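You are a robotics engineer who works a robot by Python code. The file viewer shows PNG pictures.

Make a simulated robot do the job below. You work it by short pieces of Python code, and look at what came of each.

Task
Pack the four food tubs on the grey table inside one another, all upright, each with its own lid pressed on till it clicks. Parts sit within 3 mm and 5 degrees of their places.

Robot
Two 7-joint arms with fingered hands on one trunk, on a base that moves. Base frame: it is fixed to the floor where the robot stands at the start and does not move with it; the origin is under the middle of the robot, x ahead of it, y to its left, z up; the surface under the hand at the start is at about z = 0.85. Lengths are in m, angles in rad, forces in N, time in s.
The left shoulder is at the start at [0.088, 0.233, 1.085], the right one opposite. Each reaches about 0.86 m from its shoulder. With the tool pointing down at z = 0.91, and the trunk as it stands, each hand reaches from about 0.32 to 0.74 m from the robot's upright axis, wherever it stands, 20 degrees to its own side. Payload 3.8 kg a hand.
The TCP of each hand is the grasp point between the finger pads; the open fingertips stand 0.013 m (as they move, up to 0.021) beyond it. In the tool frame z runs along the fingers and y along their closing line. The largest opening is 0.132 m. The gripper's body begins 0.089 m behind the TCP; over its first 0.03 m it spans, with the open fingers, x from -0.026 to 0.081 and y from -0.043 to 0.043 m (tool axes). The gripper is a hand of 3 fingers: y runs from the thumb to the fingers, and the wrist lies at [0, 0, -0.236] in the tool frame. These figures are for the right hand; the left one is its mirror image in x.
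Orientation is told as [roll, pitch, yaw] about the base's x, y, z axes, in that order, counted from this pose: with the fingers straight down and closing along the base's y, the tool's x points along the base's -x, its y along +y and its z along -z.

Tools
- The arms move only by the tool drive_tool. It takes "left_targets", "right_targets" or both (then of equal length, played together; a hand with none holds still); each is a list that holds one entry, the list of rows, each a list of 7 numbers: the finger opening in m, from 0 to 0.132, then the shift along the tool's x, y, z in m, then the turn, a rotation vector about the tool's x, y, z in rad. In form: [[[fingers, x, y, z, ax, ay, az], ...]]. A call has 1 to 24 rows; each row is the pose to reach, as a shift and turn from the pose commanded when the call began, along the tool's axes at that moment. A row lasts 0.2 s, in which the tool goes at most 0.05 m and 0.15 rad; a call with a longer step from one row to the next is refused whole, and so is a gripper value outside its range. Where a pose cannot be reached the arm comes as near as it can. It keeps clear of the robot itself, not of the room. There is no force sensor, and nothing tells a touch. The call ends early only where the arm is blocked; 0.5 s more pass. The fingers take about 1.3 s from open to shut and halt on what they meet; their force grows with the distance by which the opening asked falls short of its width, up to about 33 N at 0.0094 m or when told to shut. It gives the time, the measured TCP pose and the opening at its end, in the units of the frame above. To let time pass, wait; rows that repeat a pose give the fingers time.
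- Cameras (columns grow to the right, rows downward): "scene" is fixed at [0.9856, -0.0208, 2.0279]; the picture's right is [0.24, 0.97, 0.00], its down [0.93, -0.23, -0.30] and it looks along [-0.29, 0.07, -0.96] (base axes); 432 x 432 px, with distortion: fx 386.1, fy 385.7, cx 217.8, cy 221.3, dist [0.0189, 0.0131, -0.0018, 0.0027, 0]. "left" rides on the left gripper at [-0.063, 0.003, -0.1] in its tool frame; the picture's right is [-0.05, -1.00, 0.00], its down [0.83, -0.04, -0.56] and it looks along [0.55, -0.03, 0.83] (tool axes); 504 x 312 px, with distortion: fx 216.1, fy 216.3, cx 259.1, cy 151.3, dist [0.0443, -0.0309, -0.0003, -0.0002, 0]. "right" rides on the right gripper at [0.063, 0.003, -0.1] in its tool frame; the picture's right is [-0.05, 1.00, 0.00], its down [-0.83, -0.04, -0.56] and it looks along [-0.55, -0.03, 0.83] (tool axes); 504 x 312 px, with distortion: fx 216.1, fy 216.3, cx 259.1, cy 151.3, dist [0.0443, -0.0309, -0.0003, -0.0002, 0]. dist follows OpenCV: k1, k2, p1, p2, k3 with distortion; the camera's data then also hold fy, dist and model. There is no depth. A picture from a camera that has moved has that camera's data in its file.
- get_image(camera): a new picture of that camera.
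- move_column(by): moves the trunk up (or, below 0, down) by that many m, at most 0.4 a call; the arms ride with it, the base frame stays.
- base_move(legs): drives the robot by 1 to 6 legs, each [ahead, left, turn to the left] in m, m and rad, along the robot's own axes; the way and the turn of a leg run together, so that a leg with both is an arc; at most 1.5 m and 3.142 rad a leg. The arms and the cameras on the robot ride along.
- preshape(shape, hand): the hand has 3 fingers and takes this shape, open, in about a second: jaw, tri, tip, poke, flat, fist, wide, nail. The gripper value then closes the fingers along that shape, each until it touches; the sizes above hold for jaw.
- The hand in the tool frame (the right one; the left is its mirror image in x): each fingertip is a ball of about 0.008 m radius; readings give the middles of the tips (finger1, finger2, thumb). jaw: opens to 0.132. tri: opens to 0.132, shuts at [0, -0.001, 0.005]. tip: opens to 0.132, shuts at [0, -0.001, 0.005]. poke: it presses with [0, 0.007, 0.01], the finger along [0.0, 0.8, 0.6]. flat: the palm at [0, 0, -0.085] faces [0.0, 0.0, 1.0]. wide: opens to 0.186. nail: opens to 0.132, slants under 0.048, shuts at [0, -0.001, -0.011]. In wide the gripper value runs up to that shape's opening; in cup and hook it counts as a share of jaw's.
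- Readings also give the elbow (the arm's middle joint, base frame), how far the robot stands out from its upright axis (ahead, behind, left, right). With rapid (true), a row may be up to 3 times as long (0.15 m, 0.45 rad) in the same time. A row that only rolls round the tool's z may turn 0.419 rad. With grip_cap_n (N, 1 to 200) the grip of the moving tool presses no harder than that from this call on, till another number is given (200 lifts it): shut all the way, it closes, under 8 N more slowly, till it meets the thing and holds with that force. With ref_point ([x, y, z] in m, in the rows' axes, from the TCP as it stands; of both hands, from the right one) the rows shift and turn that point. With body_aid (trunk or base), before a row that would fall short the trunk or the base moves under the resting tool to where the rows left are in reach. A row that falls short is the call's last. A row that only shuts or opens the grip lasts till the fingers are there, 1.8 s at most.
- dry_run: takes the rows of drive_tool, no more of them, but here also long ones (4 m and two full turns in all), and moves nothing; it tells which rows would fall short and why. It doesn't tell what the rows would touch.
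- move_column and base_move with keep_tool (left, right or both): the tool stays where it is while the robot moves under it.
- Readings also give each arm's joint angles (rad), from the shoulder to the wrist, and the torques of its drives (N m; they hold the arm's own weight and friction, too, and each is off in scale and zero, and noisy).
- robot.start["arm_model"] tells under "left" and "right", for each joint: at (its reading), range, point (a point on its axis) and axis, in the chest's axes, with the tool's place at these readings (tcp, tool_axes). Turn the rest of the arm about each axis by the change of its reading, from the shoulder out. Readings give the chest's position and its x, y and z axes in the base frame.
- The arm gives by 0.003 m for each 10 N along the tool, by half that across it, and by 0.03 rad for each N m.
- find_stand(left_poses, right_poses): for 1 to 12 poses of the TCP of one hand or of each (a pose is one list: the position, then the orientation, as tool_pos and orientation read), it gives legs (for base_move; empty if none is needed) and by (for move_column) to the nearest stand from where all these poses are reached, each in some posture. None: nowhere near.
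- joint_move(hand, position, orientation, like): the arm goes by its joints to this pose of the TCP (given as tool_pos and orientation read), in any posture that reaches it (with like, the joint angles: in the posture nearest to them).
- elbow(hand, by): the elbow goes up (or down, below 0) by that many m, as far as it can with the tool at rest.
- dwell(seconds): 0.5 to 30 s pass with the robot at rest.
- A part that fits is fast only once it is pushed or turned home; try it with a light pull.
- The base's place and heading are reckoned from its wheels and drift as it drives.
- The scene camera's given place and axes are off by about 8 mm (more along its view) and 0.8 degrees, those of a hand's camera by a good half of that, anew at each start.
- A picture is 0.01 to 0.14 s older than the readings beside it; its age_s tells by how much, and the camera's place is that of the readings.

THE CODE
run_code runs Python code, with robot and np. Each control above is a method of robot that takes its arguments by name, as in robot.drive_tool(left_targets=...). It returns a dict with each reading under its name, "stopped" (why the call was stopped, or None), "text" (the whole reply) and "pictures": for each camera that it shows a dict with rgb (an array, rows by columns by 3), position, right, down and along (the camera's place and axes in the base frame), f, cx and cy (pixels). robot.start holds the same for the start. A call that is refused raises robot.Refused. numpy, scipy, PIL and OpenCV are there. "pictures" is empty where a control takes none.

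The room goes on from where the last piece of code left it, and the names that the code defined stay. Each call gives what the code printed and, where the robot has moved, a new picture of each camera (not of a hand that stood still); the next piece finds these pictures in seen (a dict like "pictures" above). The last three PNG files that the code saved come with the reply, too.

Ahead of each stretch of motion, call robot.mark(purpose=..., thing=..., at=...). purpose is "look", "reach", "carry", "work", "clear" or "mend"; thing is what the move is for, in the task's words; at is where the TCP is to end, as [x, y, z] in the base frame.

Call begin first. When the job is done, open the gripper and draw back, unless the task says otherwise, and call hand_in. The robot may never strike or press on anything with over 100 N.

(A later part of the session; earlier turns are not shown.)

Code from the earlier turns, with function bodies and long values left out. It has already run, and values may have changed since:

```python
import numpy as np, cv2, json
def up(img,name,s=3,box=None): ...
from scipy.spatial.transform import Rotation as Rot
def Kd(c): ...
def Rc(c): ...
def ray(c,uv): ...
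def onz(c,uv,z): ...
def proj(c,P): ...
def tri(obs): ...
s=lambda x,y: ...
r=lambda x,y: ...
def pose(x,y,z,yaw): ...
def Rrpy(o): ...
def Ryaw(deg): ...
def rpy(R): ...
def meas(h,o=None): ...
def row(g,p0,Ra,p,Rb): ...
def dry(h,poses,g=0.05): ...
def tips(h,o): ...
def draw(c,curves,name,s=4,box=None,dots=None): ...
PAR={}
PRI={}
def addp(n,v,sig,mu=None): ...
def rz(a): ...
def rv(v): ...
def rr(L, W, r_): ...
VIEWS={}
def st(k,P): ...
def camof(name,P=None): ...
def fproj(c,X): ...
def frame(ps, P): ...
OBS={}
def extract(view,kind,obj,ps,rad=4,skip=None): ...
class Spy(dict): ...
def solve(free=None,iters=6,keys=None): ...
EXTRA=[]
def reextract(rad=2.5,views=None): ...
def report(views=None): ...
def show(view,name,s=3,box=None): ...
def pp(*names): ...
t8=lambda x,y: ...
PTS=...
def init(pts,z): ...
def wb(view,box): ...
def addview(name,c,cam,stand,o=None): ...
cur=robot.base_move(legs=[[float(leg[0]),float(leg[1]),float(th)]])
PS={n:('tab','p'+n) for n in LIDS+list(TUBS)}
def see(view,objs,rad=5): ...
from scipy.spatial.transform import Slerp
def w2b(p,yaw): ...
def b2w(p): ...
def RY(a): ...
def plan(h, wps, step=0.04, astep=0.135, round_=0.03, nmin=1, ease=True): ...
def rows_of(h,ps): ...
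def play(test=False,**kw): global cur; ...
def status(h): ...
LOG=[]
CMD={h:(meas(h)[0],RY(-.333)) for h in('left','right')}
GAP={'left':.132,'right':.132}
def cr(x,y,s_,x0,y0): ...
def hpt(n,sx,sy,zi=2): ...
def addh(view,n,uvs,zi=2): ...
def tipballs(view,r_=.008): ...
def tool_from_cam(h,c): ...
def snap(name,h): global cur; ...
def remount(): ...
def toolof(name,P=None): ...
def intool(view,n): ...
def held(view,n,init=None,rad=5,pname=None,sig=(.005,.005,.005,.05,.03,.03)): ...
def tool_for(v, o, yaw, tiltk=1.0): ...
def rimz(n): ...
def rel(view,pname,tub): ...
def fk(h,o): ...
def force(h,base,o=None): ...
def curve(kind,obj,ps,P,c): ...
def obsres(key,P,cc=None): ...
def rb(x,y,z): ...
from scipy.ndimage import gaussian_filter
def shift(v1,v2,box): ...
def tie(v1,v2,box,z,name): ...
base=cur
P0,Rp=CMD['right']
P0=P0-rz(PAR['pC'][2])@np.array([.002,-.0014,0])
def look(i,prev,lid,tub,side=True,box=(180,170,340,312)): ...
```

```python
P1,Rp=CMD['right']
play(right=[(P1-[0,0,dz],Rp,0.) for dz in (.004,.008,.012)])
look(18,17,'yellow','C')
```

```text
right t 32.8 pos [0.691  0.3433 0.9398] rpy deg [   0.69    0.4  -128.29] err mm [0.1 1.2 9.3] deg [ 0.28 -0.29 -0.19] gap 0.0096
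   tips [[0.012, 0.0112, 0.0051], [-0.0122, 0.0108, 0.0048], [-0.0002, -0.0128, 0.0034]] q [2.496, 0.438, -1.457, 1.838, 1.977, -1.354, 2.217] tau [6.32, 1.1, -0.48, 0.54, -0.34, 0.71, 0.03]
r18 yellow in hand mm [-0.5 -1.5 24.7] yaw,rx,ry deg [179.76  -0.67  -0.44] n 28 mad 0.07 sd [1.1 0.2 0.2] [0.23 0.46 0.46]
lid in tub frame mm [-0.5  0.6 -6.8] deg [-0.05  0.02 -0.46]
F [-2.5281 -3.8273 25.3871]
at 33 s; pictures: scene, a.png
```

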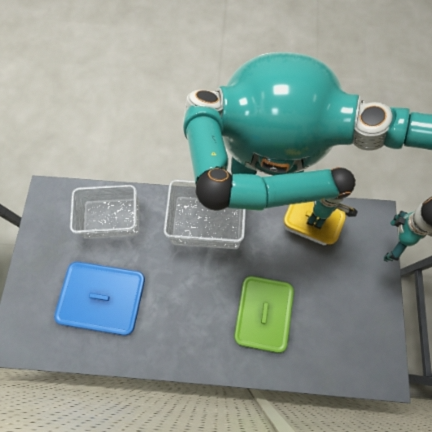

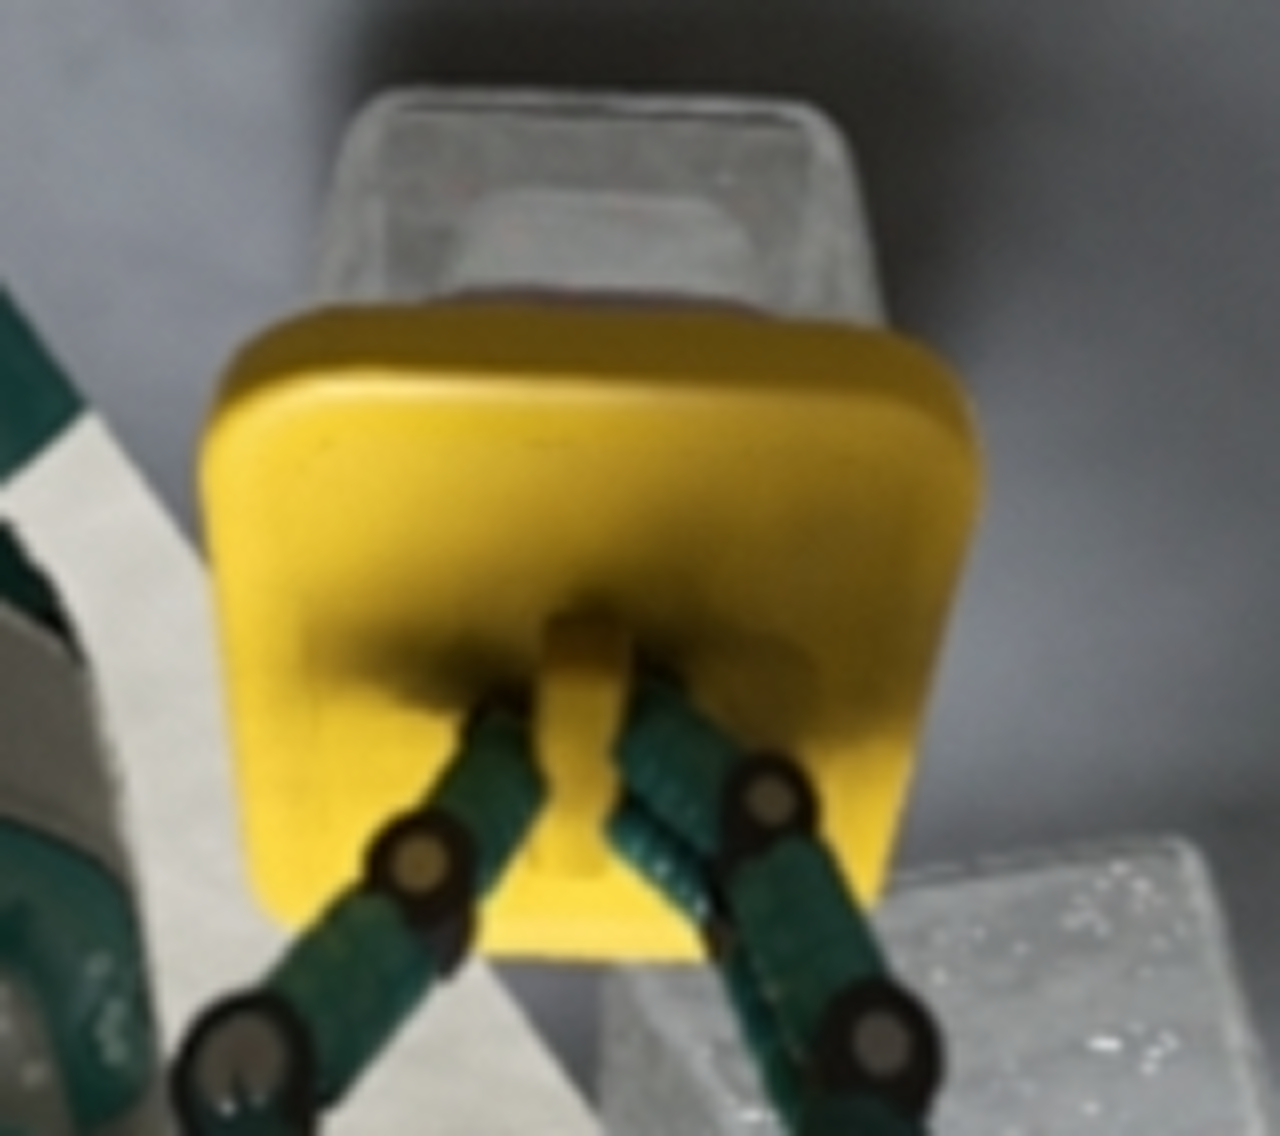

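```python
P1,Rp=CMD['right']
play(right=[(P1+[.0004,.0002,-.003],Rp,0.),(P1+[.0008,.0004,-.006],Rp,0.)])
look(19,18,'yellow','C',False)
P2,Rp=CMD['right']; top=P1+[0,0,.0105]
play(right=[((P2+top)/2,Rp,0.),(top,Rp,0.)]+[(top+[0,0,dz],Rp,0.) for dz in (.005,.014,.026,.04)])
look(20,19,'yellow','C')
```

```text
right t 33.5 pos [0.6911 0.3434 0.9396] rpy deg [   0.69    0.4  -128.29] err mm [-0.6  0.9 15.1] deg [ 0.28 -0.29 -0.19] gap 0.01
   tips [[0.012, 0.0112, 0.0051], [-0.0122, 0.0108, 0.0048], [-0.0002, -0.0128, 0.0034]] q [2.494, 0.438, -1.456, 1.836, 1.976, -1.356, 2.217] tau [2.6, -1.86, -3.69, 1.3, -0.72, 0.98, 0.0]
r19 yellow in hand mm [-0.7 -1.4 24.7] yaw,rx,ry deg [179.79  -0.57  -0.43] n 28 mad 0.06 sd [1.1 0.2 0.2] [0.22 0.46 0.45]
lid in tub frame mm [-0.4  0.5 -6.9] deg [-0.12 -0.04 -0.42]
F [-4.2155 -5.3309 38.6483]
right t 35.1 pos [0.6923 0.342  0.9813] rpy deg [   0.52    0.06 -128.29] err mm [ 1.4 -0.1  0.3] deg [ 0.12  0.06 -0.19] gap 0.0093
   tips [[0.012, 0.0112, 0.0051], [-0.0122, 0.0108, 0.0048], [-0.0002, -0.0128, 0.0034]] q [2.541, 0.463, -1.405, 1.792, 2.051, -1.428, 2.178] tau [13.81, 6.27, 5.8, -2.08, 0.22, -0.21, -0.03]
r20 yellow in hand mm [-0.  -1.5 25. ] yaw,rx,ry deg [180.09  -1.43  -0.03] n 23 mad 0.11 sd [1.  0.2 0.2] [0.19 0.47 0.39]
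lid in tub frame mm [-1.3 -0.8 33.5] deg [ 0.76  0.07 -0.14]
F [ 0.0636 -0.0222 -0.9595]
at 35 s; pictures: scene, right, a.png
```

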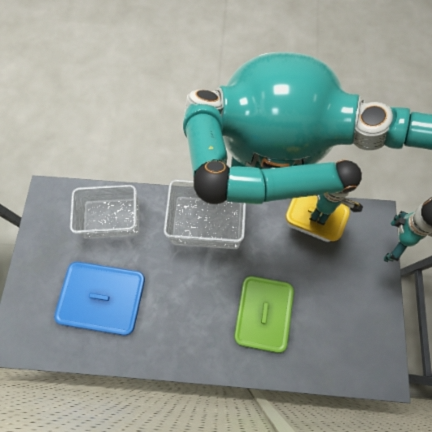

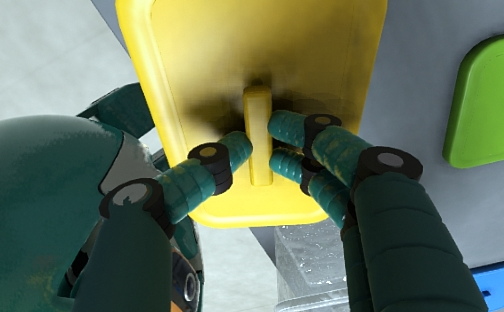

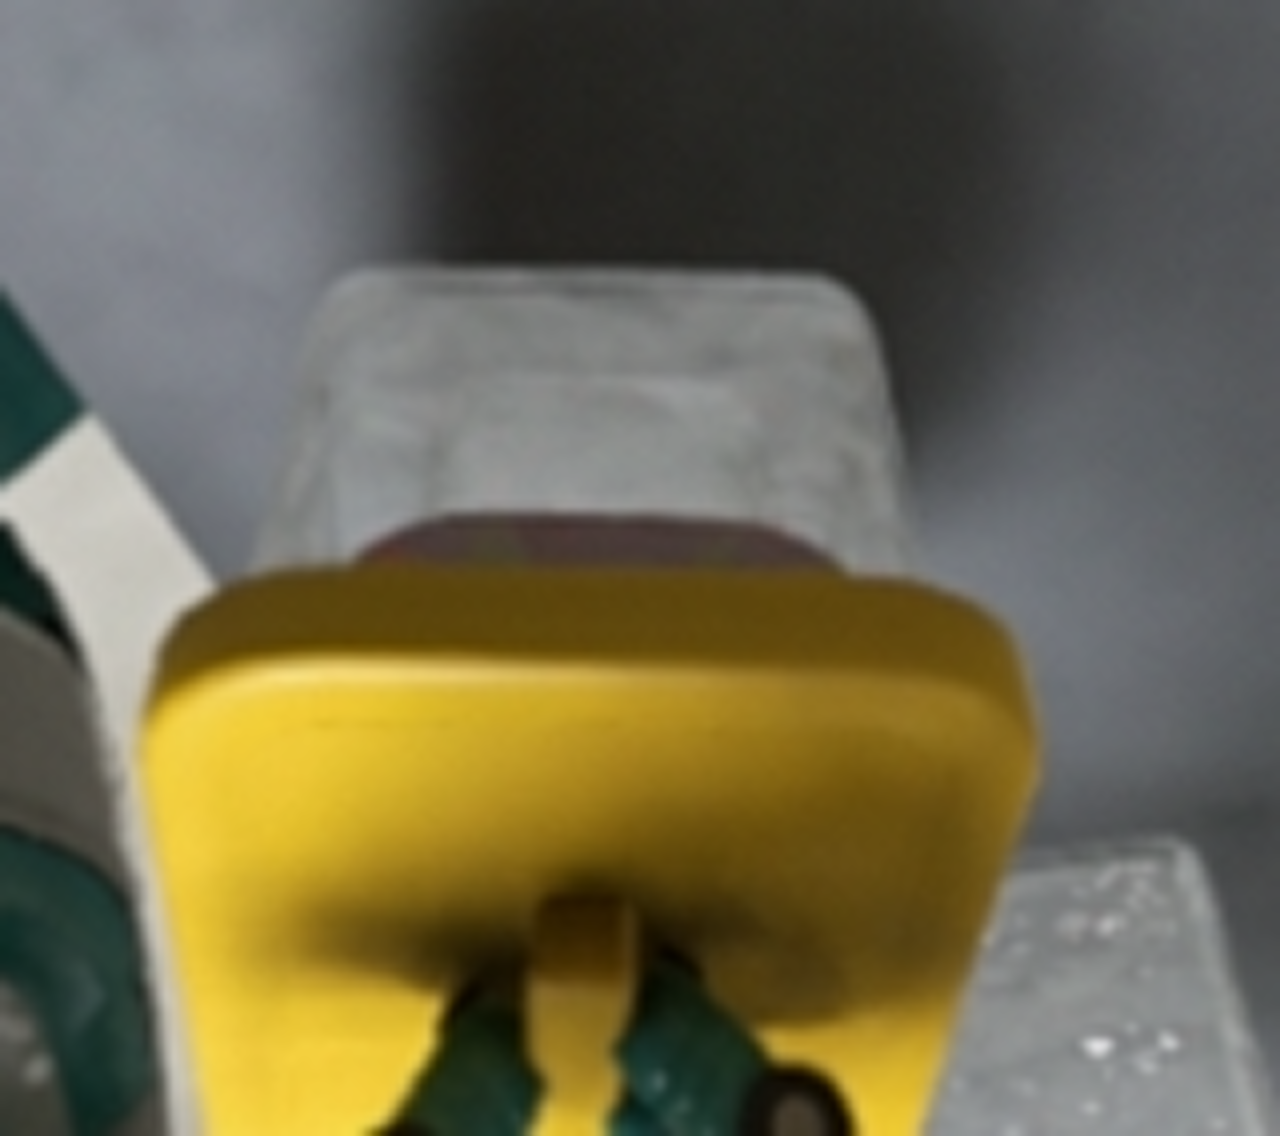

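```python
v=PAR['h_r20'].copy(); v[0]+=.0006; p,R=tool_for(v,[*PAR['pB'][:2],rimz('B')+.0626+.014],PAR['pB'][2]); print(p,np.degrees(rpy(R)))
p0,Ra=CMD['right']; sl=Slerp([0,1],Rot.from_matrix([Ra,R]))
ps=plan('right',[(rb(.345,.05,1.09),sl(.15).as_matrix(),0.),(rb(.375,-.2,1.09),sl(.55).as_matrix(),0.),(rb(.35,-.45,1.09),sl(.93).as_matrix(),0.),(p,R,0.)],step=.035,round_=.04); print(len(ps))
print(np.array([[*(rz(-cur['robot x, y, heading'][2])@(q[0]-rb(0,0,0)))] for q in ps]).round(3).T)
play(right=ps,test=True); play(right=ps[1::2]+[(p,R,0),(p-[0,0,.11],R,0)],test=True)
```

```text
[ 0.5133 -0.2649  1.0491] [   1.4349    0.0265 -101.1144]
22
[[ 0.318  0.326  0.334  0.342  0.347  0.352  0.356  0.36   0.364  0.368  0.372  0.373  0.371  0.368  0.364  0.361  0.358  0.354  0.351  0.348  0.345
   0.343]
 [ 0.108  0.091  0.074  0.055  0.029 -0.004 -0.038 -0.072 -0.105 -0.139 -0.173 -0.206 -0.24  -0.274 -0.307 -0.341 -0.375 -0.409 -0.442 -0.472 -0.501
  -0.515]
 [ 0.995  1.023  1.051  1.077  1.089  1.09   1.09   1.09   1.09   1.09   1.09   1.09   1.09   1.09   1.09   1.09   1.09   1.09   1.088  1.076  1.058
   1.049]]
every row is in reach
every row is in reach
at 35 s; pictures: scene
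```

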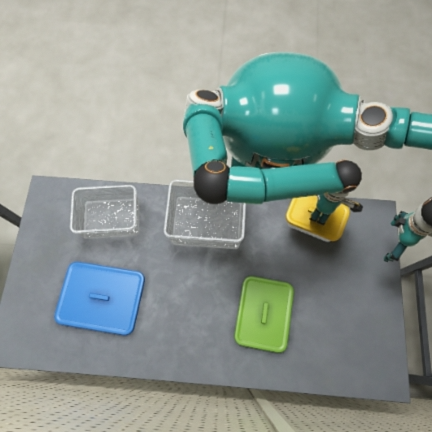

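```python
robot.mark(purpose='carry',thing='second tub with its yellow lid',at=[float(p[0]),float(p[1]),.944])
play(right=ps)
c=snap('r21','right'); held('r21','yellow',PAR['h_r20']); rel('r21','h_r21','B'); see('r21',['B','blue'],4)
addview('s21',robot.get_image(camera='scene')['pictures']['scene'],'scene',1); extract('s21','lid','yellow',('hand','h_r21','r21'),4)
show('r21','a.png',3); show('s21','b.png',12,(50,160,150,250));
```

```text
right t 39.9 pos [ 0.5127 -0.2649  1.0487] rpy deg [   1.32    0.23 -101.13] err mm [-0.6  0.  -0.4] deg [ 0.22  0.08 -0.01] gap 0.0093
   tips [[0.012, 0.0112, 0.0051], [-0.0122, 0.0108, 0.0048], [-0.0002, -0.0128, 0.0034]] q [2.114, 2.176, -1.258, 1.826, 1.937, -1.902, 0.065] tau [2.55, 0.94, 5.45, -0.76, 0.11, -0.01, 0.05]
r21 yellow in hand mm [-0.2 -1.2 25. ] yaw,rx,ry deg [179.97  -1.47  -0.12] n 16 mad 0.06 sd [1.5 0.4 0.7] [0.66 0.46 1.07]
lid in tub frame mm [-0.6 -1.2 76. ] deg [ 0.1  -0.06 -0.29]
at 40 s; pictures: scene, right, a.png, b.png
```

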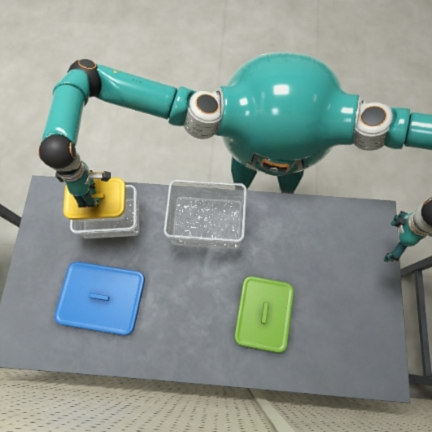

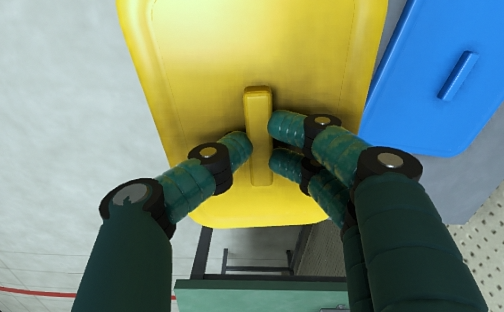

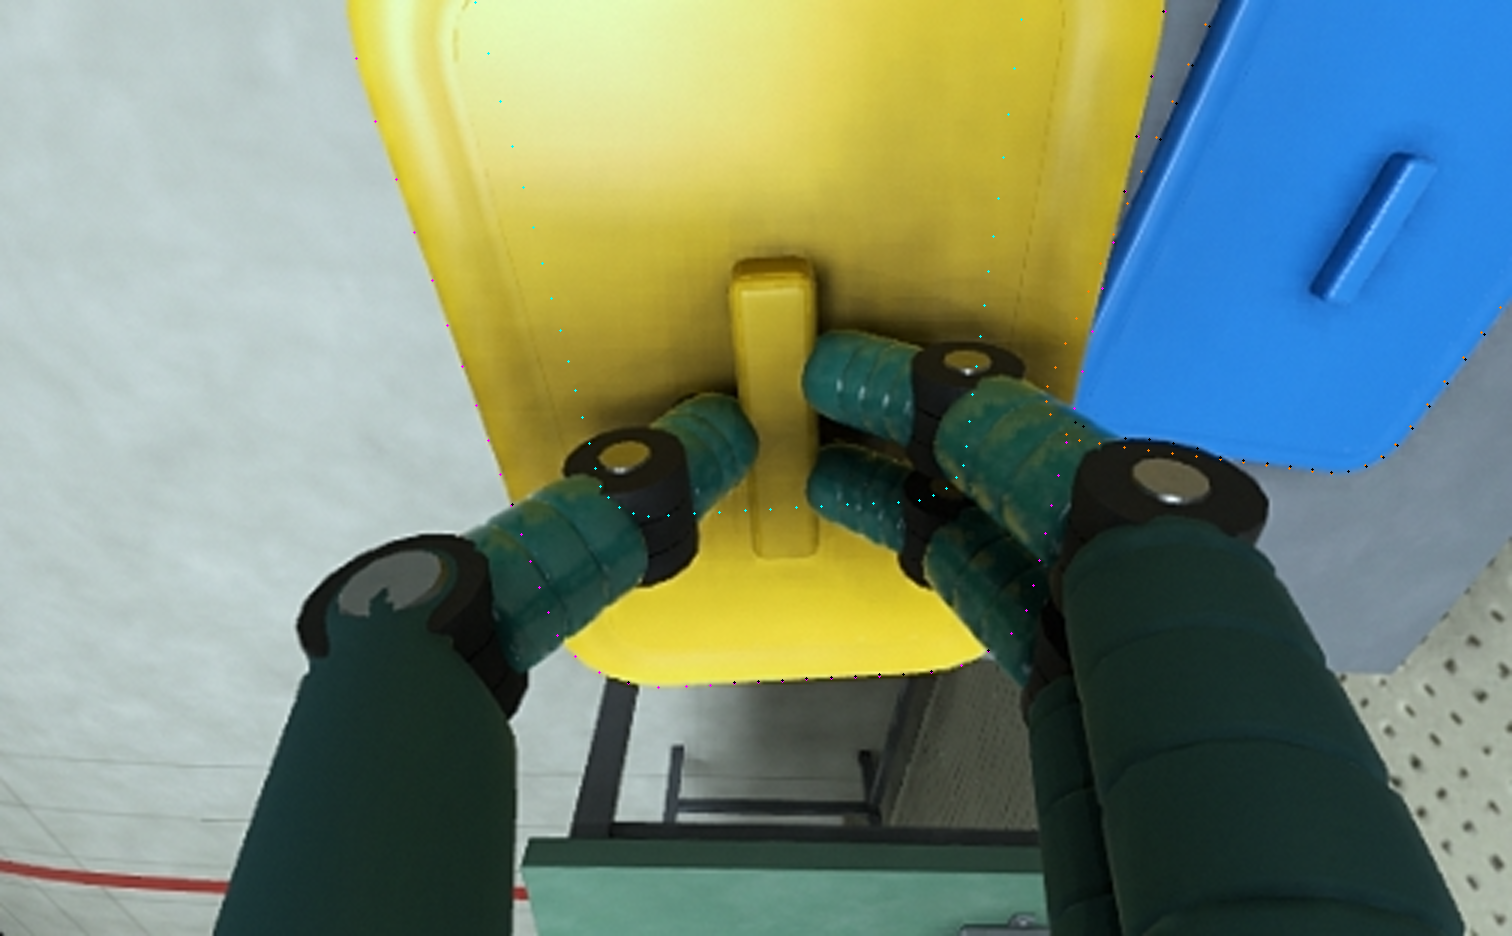

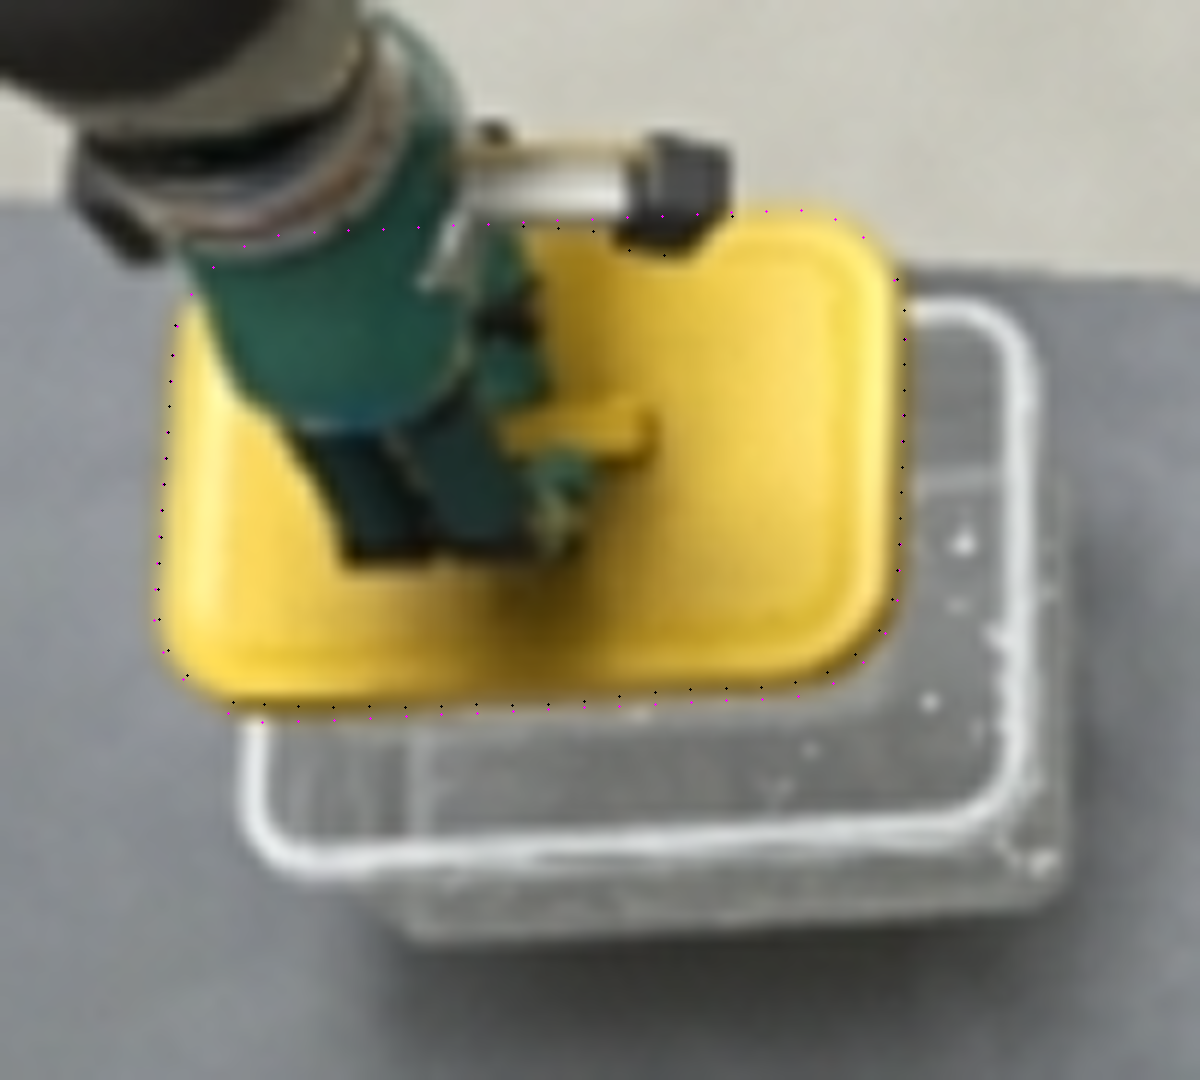

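```python
def farside(view,obj,ps):
    c=camof(view); o,R=frame(ps,PAR); X,N=curve('lid',obj,ps,PAR,c); w=((c['position']-X)*N).sum(1)/(c['position'][2]-o[2])
    return lambda uv,i: w[i]>.2
OBS[('s21','lid','yellow')]['skip']=farside('s21','yellow',('hand','h_r21','r21')); del OBS[('r21','rim','B')]
reextract(2.5,['s21','r21']); solve(); report(['s21','r21']); e,a=rel('r21','h_r21','B'); pp('pB','dimB')
base=cur; P0,Rp=CMD['right']; P0=P0-rz(PAR['pB'][2])@np.array([e[0],e[1],0]); Rp=rz(-np.radians(a[2]))@Rp
drop=e[2]+PAR['dimB'][3]-(.0632+.0032); print(drop)
play(right=[(P0-[0,0,dz],Rp,0.) for dz in (.008,.028,.052,.076,drop-.013,drop-.004,drop+.0015)])
look(22,21,'yellow','B',False); see('r22',['B'],4); report(['r22']); show('r22','a.png',3);
```

```text
('r21', 'lid', 'yellow') 16 mean -0.01 mad 0.08
('r21', 'lid', 'blue') 24 mean -0.03 mad 0.08
('s21', 'lid', 'yellow') 24 mean 0.08 mad 0.23
lid in tub frame mm [-0.5 -0.8 75. ] deg [ 0.46  0.7  -0.76]
pB [ 0.5146 -0.2592  1.3744] +- [0.001  0.0009 0.0048]
dimB [0.1874 0.1364 0.0185 0.0954] +- [0.0006 0.0006 0.001  0.0005]
0.10393568803264676
right t 41.7 pos [ 0.5138 -0.2634  0.9449] rpy deg [   1.32    0.06 -100.27] err mm [1.2 0.8 1.2] deg [0.05 0.11 0.08] gap 0.0094
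   tips [[0.012, 0.0112, 0.0051], [-0.0122, 0.0108, 0.0048], [-0.0002, -0.0128, 0.0034]] q [2.025, 2.25, -1.508, 1.993, 1.862, -1.559, 0.035] tau [0.97, 0.95, 4.52, -0.01, 0.23, 0.06, -0.02]
r22 yellow in hand mm [-0.1 -1.4 25. ] yaw,rx,ry deg [179.94  -1.39  -0.23] n 36 mad 0.07 sd [1.1 0.2 0.2] [0.21 0.35 0.44]
lid in tub frame mm [ -0.4  -0.6 -28.9] deg [-0.02  0.27  0.58]
F [-0.1297 -0.4071  4.4612]
('r22', 'lid', 'yellow') 36 mean -0.02 mad 0.07
('r22', 'rim', 'B') 27 mean 0.34 mad 0.42
at 42 s; pictures: scene, right, a.png
```

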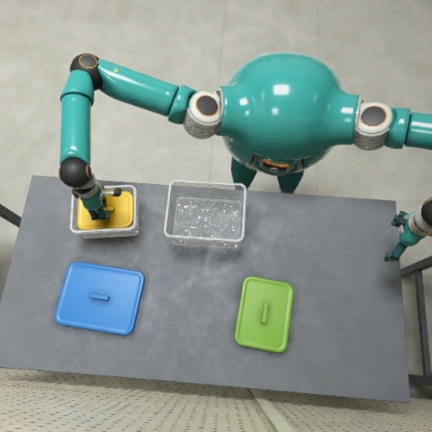

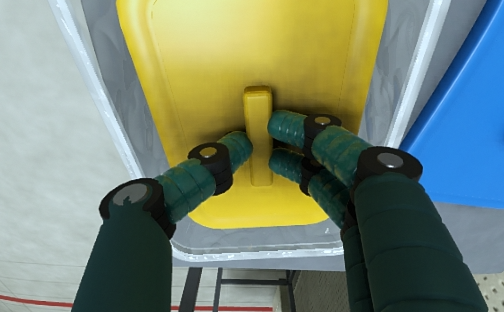

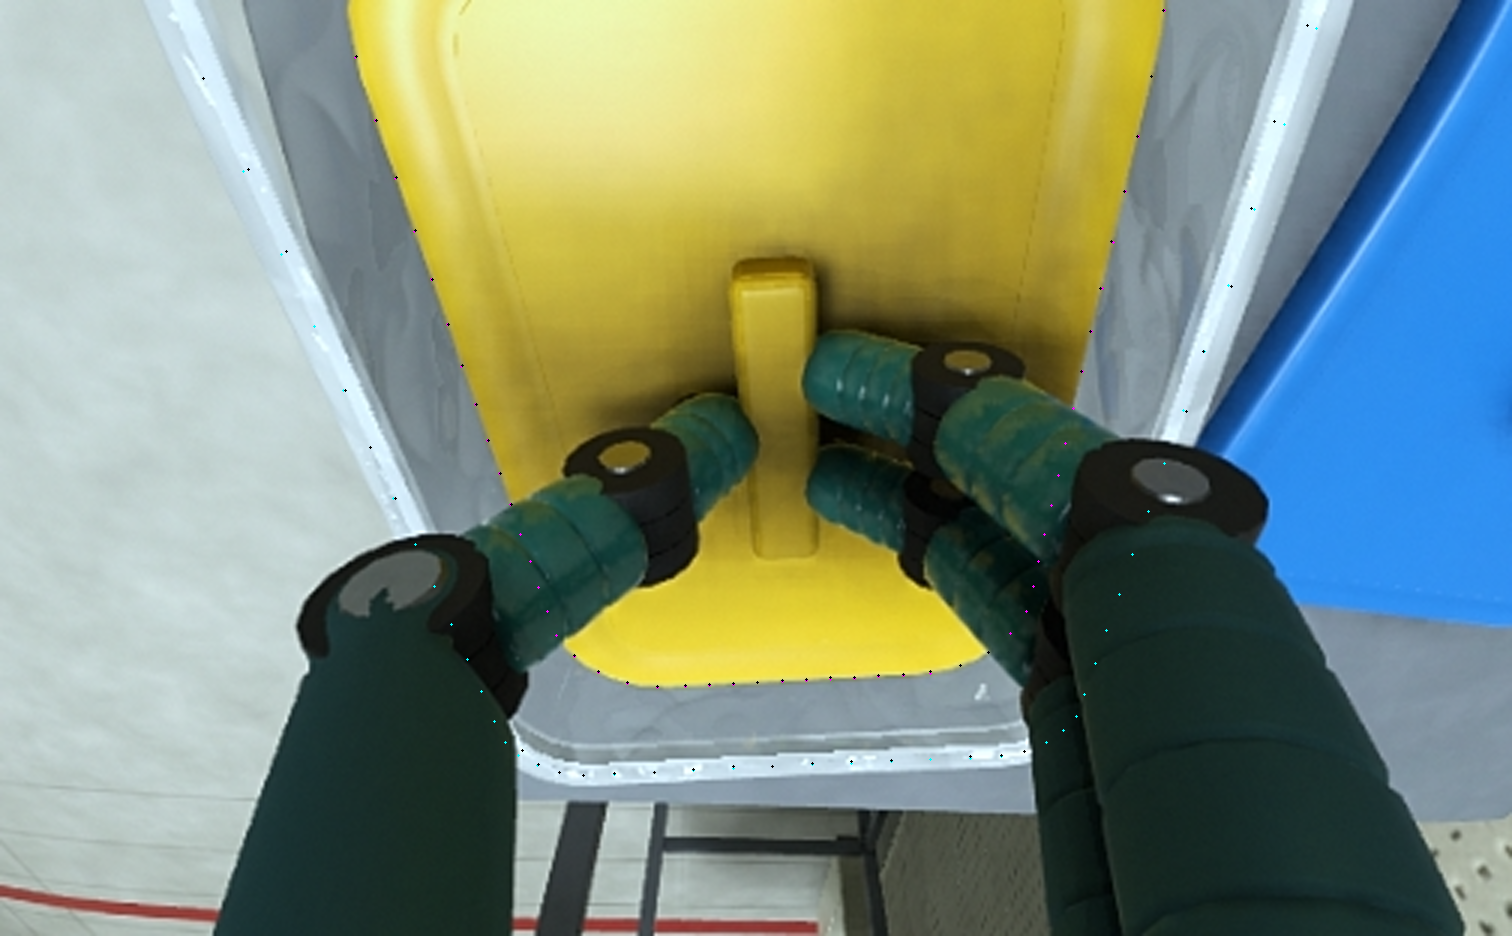

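```python
def release(h,up0=.0012):
    P1,Rp=CMD[h]; P1=P1+[0,0,up0]
    return [(P1,Rp,.012),(P1+[0,0,.001],Rp,.022),(P1+[0,0,.003],Rp,.024),(P1+[0,0,.012],Rp,.026)]
def then(h,pre,wps,**kw):
    save=CMD[h],GAP[h]; CMD[h]=pre[-1][:2]; GAP[h]=pre[-1][2]
    out=pre+plan(h,wps,**kw); CMD[h],GAP[h]=save; return out
solve(); 
pg,ag=w2b([*PAR['pgreen'][:2],PAR['tz'][0]+.031],PAR['pgreen'][2]); Rg=RY(ag)
P1,Rp=CMD['right']; sl=Slerp([0,1],Rot.from_matrix([Rp,Rg]))
ps=then('right',release('right'),[(P1+[0,0,.075],Rp,.03),(rb(.5,-.23,1.025),sl(.6).as_matrix(),.03),(pg+[0,0,.06],Rg,.03),(pg,Rg,.03)],step=.044,round_=.04); print(len(ps)); play(right=ps,test=True)
robot.mark(purpose='clear',thing='second tub with its yellow lid',at=[float(x) for x in P1+[0,0,.075]])
play(right=ps[:6])
robot.mark(purpose='reach',thing='green lid',at=[float(x) for x in pg-[0,0,.006]])
play(right=ps[6:])
c=snap('r23','right'); see('r23',['green'],5); print(intool('r23','green')); show('r23','a.png',3)
addview('s23',robot.get_image(camera='scene')['pictures']['scene'],'scene',1); see('s23',['B'],2.5); show('s23','b.png',12,(55,170,155,250));
```

```text
21
every row is in reach
right t 43.5 pos [ 0.5214 -0.2571  1.0106] rpy deg [  1.55   0.11 -99.98] err mm [ 1.3  0.4 -2. ] deg [ 0.07 -0.14 -0.17] gap 0.0301
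   tips [[0.0118, 0.0238, 0.0053], [-0.012, 0.0225, 0.0049], [0.0002, -0.0236, 0.0043]] q [2.11, 2.199, -1.363, 1.913, 1.918, -1.78, 0.066] tau [2.81, 0.01, 5.4, -1.18, 0.22, -0.07, -0.06]
right t 46.9 pos [0.9201 0.1266 0.8809] rpy deg [ -0.06  -0.11 -24.92] err mm [ 0.7 -0.1 -2.3] deg [-0.1  -0.08 -0.29] gap 0.0299
   tips [[0.0118, 0.0238, 0.0053], [-0.0118, 0.0227, 0.0049], [0.0002, -0.0236, 0.0043]] q [2.098, 0.581, -1.398, 1.117, 1.702, -1.557, -0.48] tau [18.55, 5.64, 5.69, 0.36, 0.15, -0.1, 0.07]
(array([ 0.0012, -0.001 ,  0.0299]), array([ 0.0791, -0.0217,  0.3574]))
at 47 s; pictures: scene, right, a.png, b.png
```

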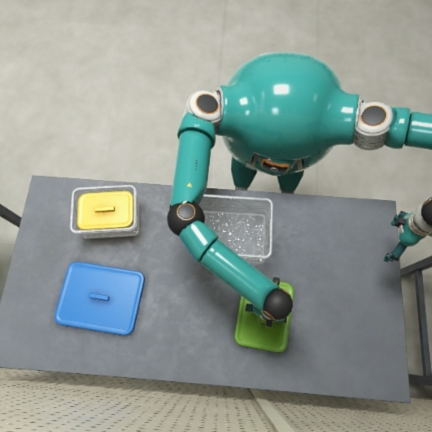

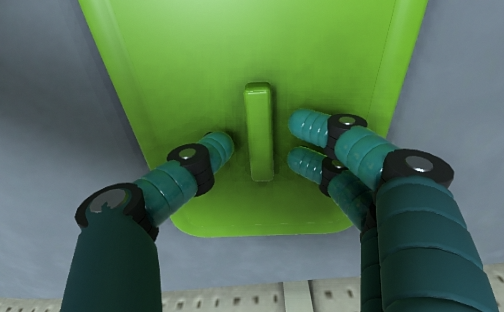

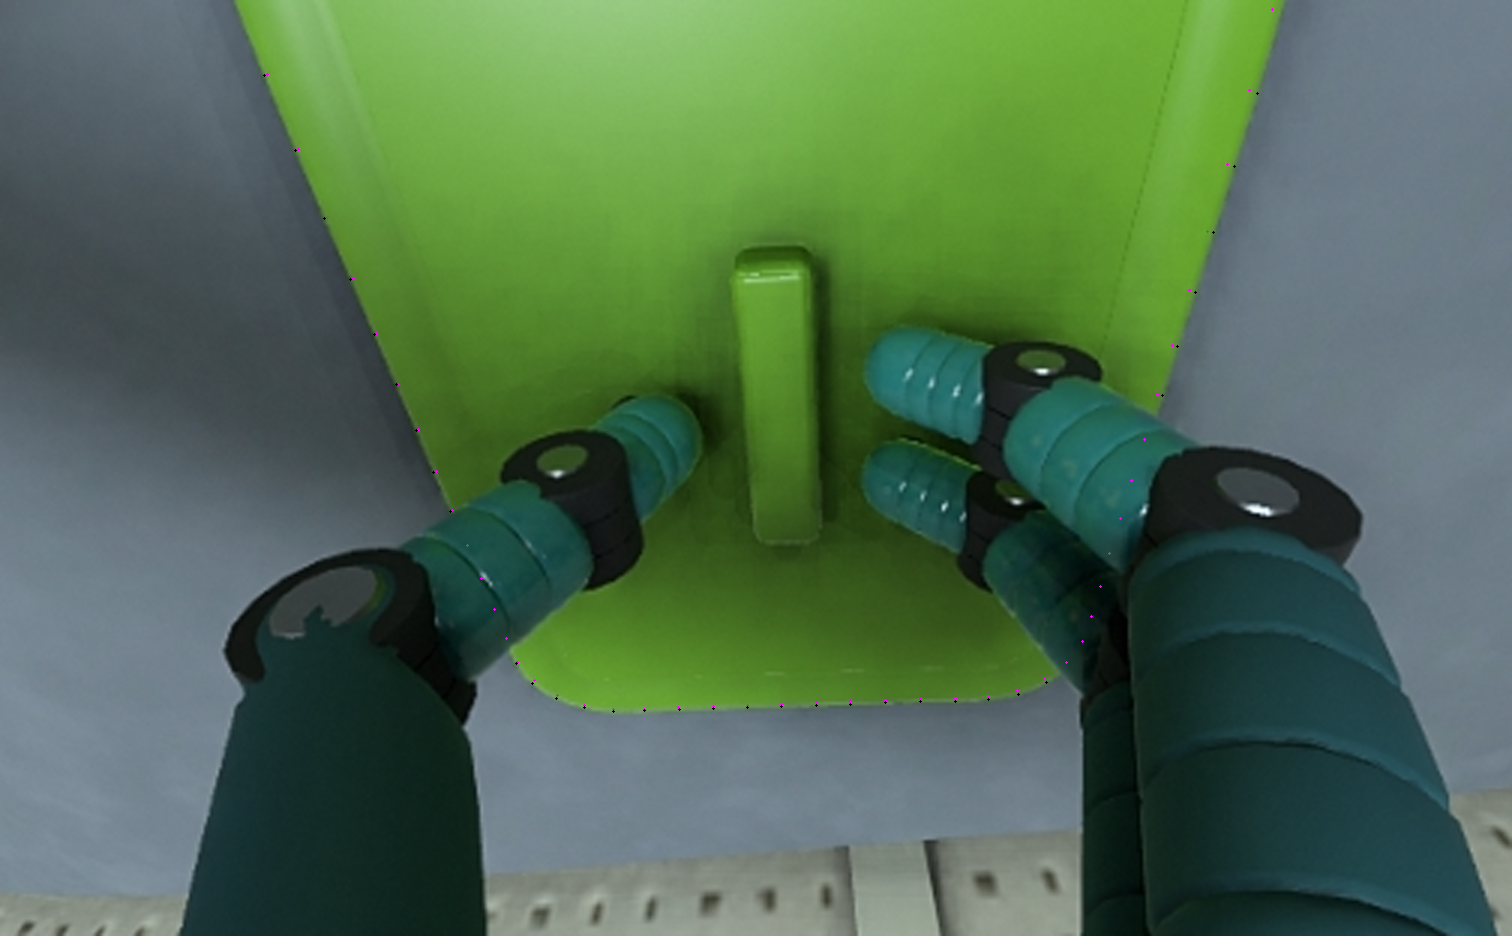

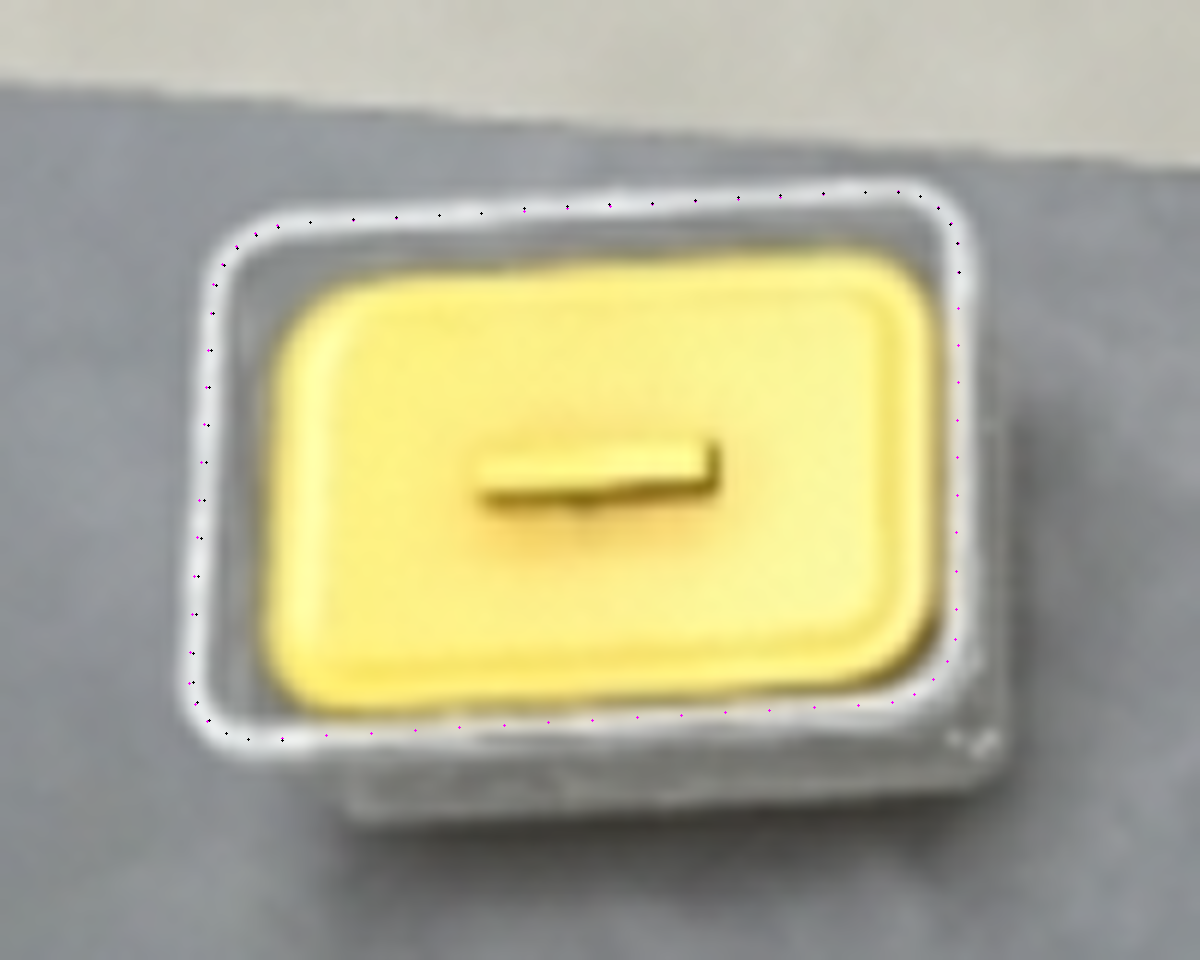

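```python
print(cur['text'])
for h,o,c_ in LOG:
    if h=='right': print(o['t'],o['right_elbow'],o['chest position'],o['right_joint angles'])
c=camof('s23'); draw(c,[curve('rim','A',PS['A'],PAR,c)[0]],'a.png',8,(140,160,310,300))
c=snap('l23','left'); up(c['rgb'],'b.png',3)
```

```text
t: 46.9
left_tool_pos: [0.8228, 0.512, 0.9807]
left_orientation: [-0.003, -0.001, 0.903]
left_finger_gap: 0.0885
left_shape: jaw
left_fingertips: [[-0.0117, 0.0528, 0.0056], [0.0125, 0.0527, 0.0062], [-0.0002, -0.0542, 0.0037]]
left_joint angles: [2.04, 1.826, -1.215, 2.206, -1.162, 1.662, 0.548]
left_joint torques: [6.56, 2.01, 5.52, -0.02, -0.16, 0.03, 0.15]
left_elbow: [0.6904, 0.7778, 1.1754]
right_tool_pos: [0.9201, 0.1266, 0.8809]
right_orientation: [-0.001, -0.002, -0.435]
right_finger_gap: 0.0299
right_shape: jaw
right_fingertips: [[0.0118, 0.0238, 0.0053], [-0.0118, 0.0227, 0.0049], [0.0002, -0.0236, 0.0043]]
right_joint angles: [2.098, 0.581, -1.398, 1.117, 1.702, -1.557, -0.48]
right_joint torques: [18.55, 5.64, 5.69, 0.36, 0.15, -0.1, 0.07]
right_elbow: [0.6666, -0.0337, 1.1164]
right joints allow a turn about the tool's z of: [3.491, -2.443]
trunk travel left (down, up): [-0.375, 0.107]
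robot x, y, heading: [0.3562, 0.3334, -0.331]
stands out: [0.648, 0.28, 0.606, 0.316]
chest position: [0.3975, 0.3196, 1.0761]
chest axes: [[0.8447, -0.291, -0.4492], [0.3257, 0.9455, -0.0001], [0.4248, -0.1463, 0.8934]]
20.3 [0.5225, -0.1807, 1.182] [0.3966, 0.3193, 1.0742] [2.201, 1.262, -1.442, 1.541, 1.869, -1.665, 0.826]
24.9 [0.527, -0.19, 1.1433] [0.3958, 0.3197, 1.0777] [2.023, 1.248, -1.501, 1.63, 1.766, -1.452, 0.864]
26.3 [0.5275, -0.188, 1.1455] [0.3954, 0.3199, 1.0777] [2.016, 1.25, -1.497, 1.628, 1.763, -1.445, 0.86]
27.4 [0.5237, -0.1897, 1.1567] [0.396, 0.3196, 1.0777] [2.065, 1.264, -1.463, 1.614, 1.796, -1.525, 0.852]
30.7 [0.6488, 0.0533, 1.2365] [0.3983, 0.3195, 1.0714] [2.522, 0.447, -1.436, 1.805, 2.019, -1.391, 2.182]
31.9 [0.6549, 0.0514, 1.2296] [0.3982, 0.3196, 1.0714] [2.501, 0.438, -1.456, 1.831, 1.988, -1.361, 2.211]
32.8 [0.6561, 0.0518, 1.2302] [0.3966, 0.3194, 1.073] [2.496, 0.438, -1.457, 1.838, 1.977, -1.354, 2.217]
33.5 [0.6559, 0.0481, 1.2271] [0.3961, 0.3195, 1.0742] [2.494, 0.438, -1.456, 1.836, 1.976, -1.356, 2.217]
35.1 [0.6451, 0.0501, 1.249] [0.3973, 0.3186, 1.0753] [2.541, 0.463, -1.405, 1.792, 2.051, -1.428, 2.178]
39.9 [0.2375, -0.2017, 1.1712] [0.3982, 0.3186, 1.0744] [2.114, 2.176, -1.258, 1.826, 1.937, -1.902, 0.065]
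41.7 [0.2174, -0.1912, 1.1707] [0.398, 0.3189, 1.0747] [2.025, 2.25, -1.508, 1.993, 1.862, -1.559, 0.035]
43.5 [0.2314, -0.1983, 1.1698] [0.3968, 0.3193, 1.0747] [2.11, 2.199, -1.363, 1.913, 1.918, -1.78, 0.066]
46.9 [0.6666, -0.0337, 1.1164] [0.3975, 0.3196, 1.0761] [2.098, 0.581, -1.398, 1.117, 1.702, -1.557, -0.48]
at 47 s; pictures: a.png, b.png
```

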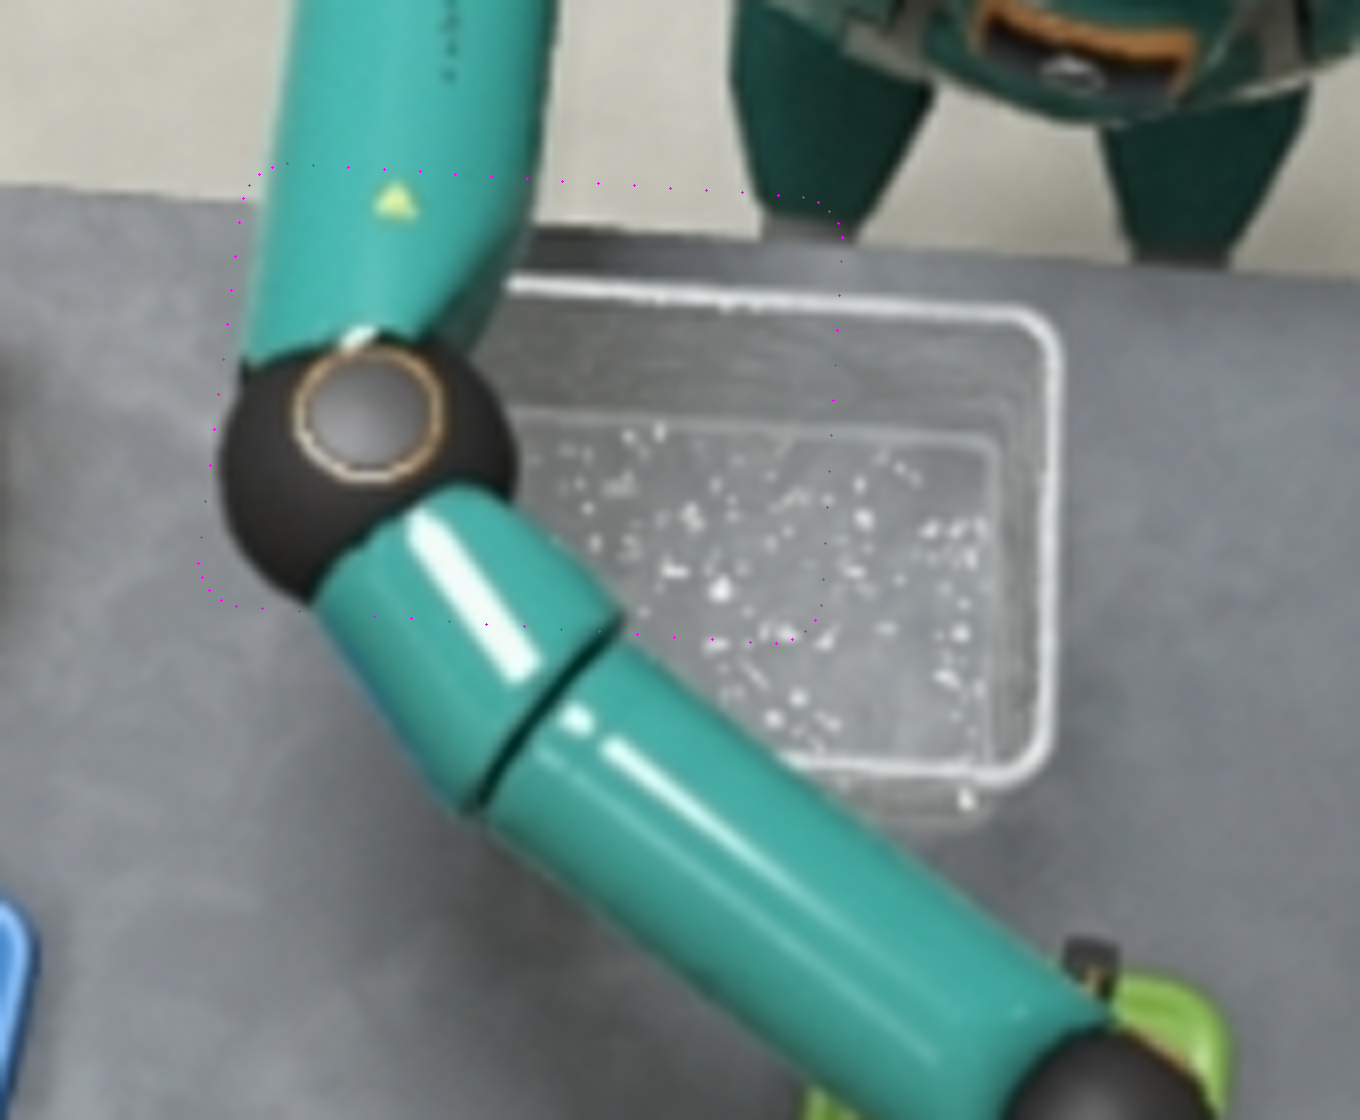

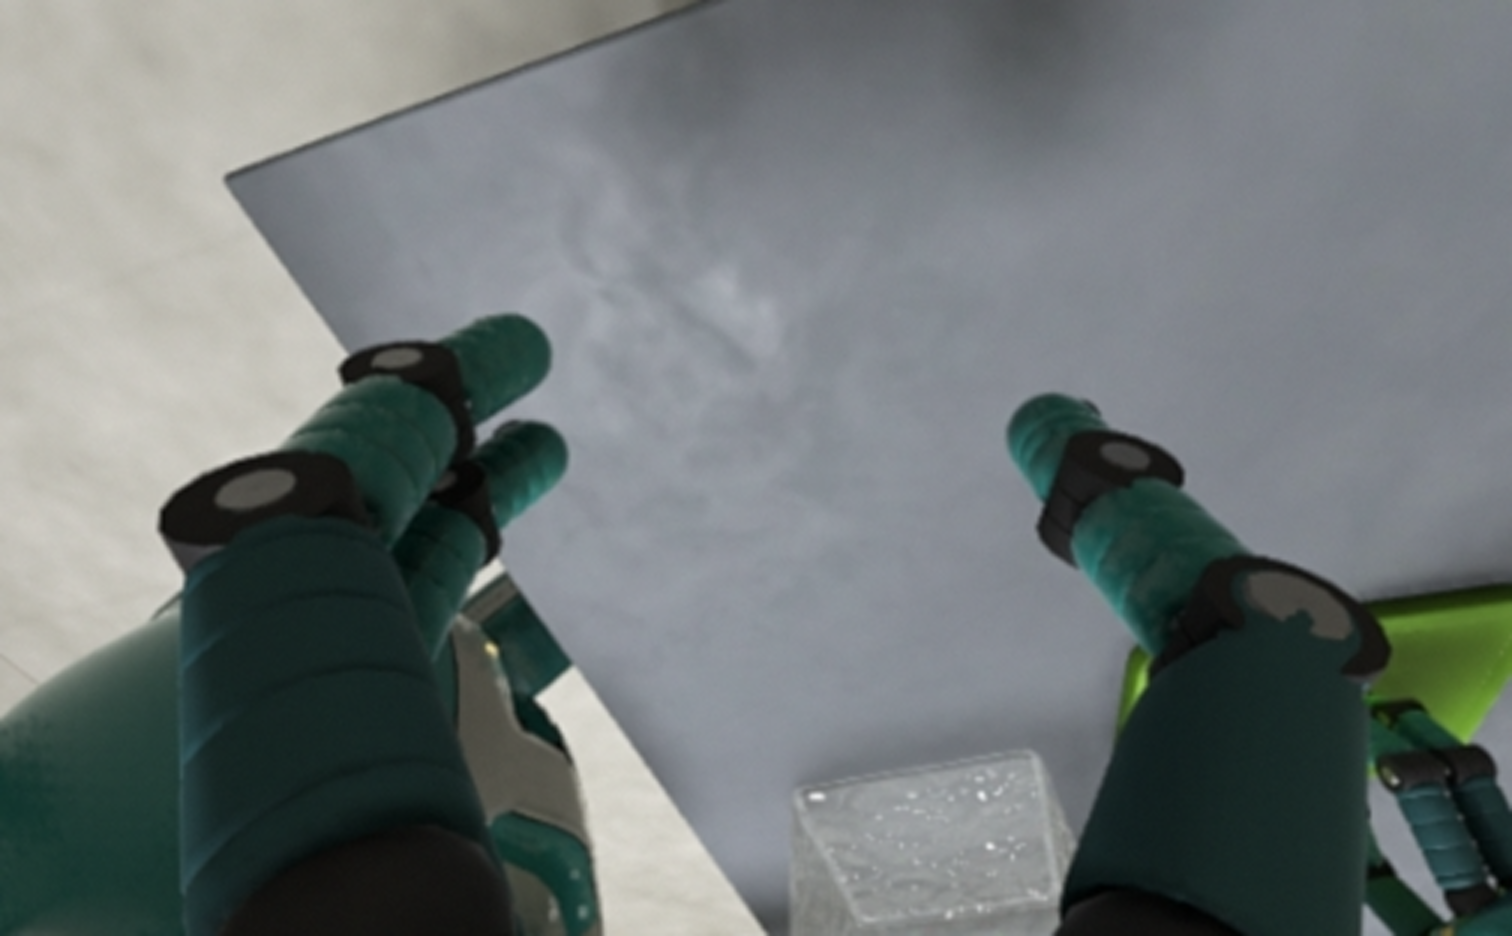

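```python
oA,RA=frame(PS['A'],PAR)
for p_,R_,g_ in ps[5:]:
    w=b2w(p_); print((RA.T@(w-oA)).round(3), 'tip over rim mm',round((w[2]-.013-rimz('A'))*1e3))
c=camof('s23'); Q=onz(c,[cr(1050,335,8,140,160),cr(1040,765,8,140,160)],rimz('A')); mid=Q.mean(0); ctr=mid-RA[:,0]*.111
addp('pA2',[ctr[0],ctr[1],PAR['pA'][2]],[.02,.02,.1]); PS['A']=('tab','pA2')
extract('s23','rim','A',PS['A'],4); solve(['pA2']); extract('s23','rim','A',PS['A'],2.5); solve(['pA2']); report(['s23']); pp('pA','pA2')
d_=PAR['pA2']-PAR['pA']; print('moved',np.linalg.norm(d_[:2]),RA.T@[d_[0],d_[1],0],np.degrees(d_[2]))
show('s23','a.png',8,(140,160,310,300));
```

```text
[-0.298 -0.013  0.16 ] tip over rim mm 26
[-0.266 -0.031  0.167] tip over rim mm 33
[-0.228 -0.053  0.168] tip over rim mm 34
[-0.19  -0.075  0.169] tip over rim mm 35
[-0.152 -0.096  0.17 ] tip over rim mm 35
[-0.114 -0.118  0.171] tip over rim mm 36
[-0.076 -0.139  0.172] tip over rim mm 37
[-0.038 -0.161  0.172] tip over rim mm 37
[ 0.    -0.18   0.163] tip over rim mm 29
[ 0.037 -0.198  0.149] tip over rim mm 15
[ 0.075 -0.215  0.135] tip over rim mm 1
[ 0.112 -0.233  0.121] tip over rim mm -13
[ 0.15  -0.251  0.107] tip over rim mm -28
[ 0.183 -0.266  0.089] tip over rim mm -45
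[ 0.192 -0.271  0.053] tip over rim mm -82
[ 0.192 -0.271  0.031] tip over rim mm -103
('s23', 'rim', 'B') 41 mean 0.06 mad 0.16
('s23', 'rim', 'A') 37 mean -0.01 mad 0.07
pA [0.605  0.0341 1.2452] +- [0.001  0.001  0.0031]
pA2 [0.6701 0.0959 1.249 ] +- [0.0005 0.0005 0.0071]
moved 0.08979337388376941 [ 0.0794 -0.0419  0.    ] 0.21384648662018818
at 47 s; pictures: a.png
```

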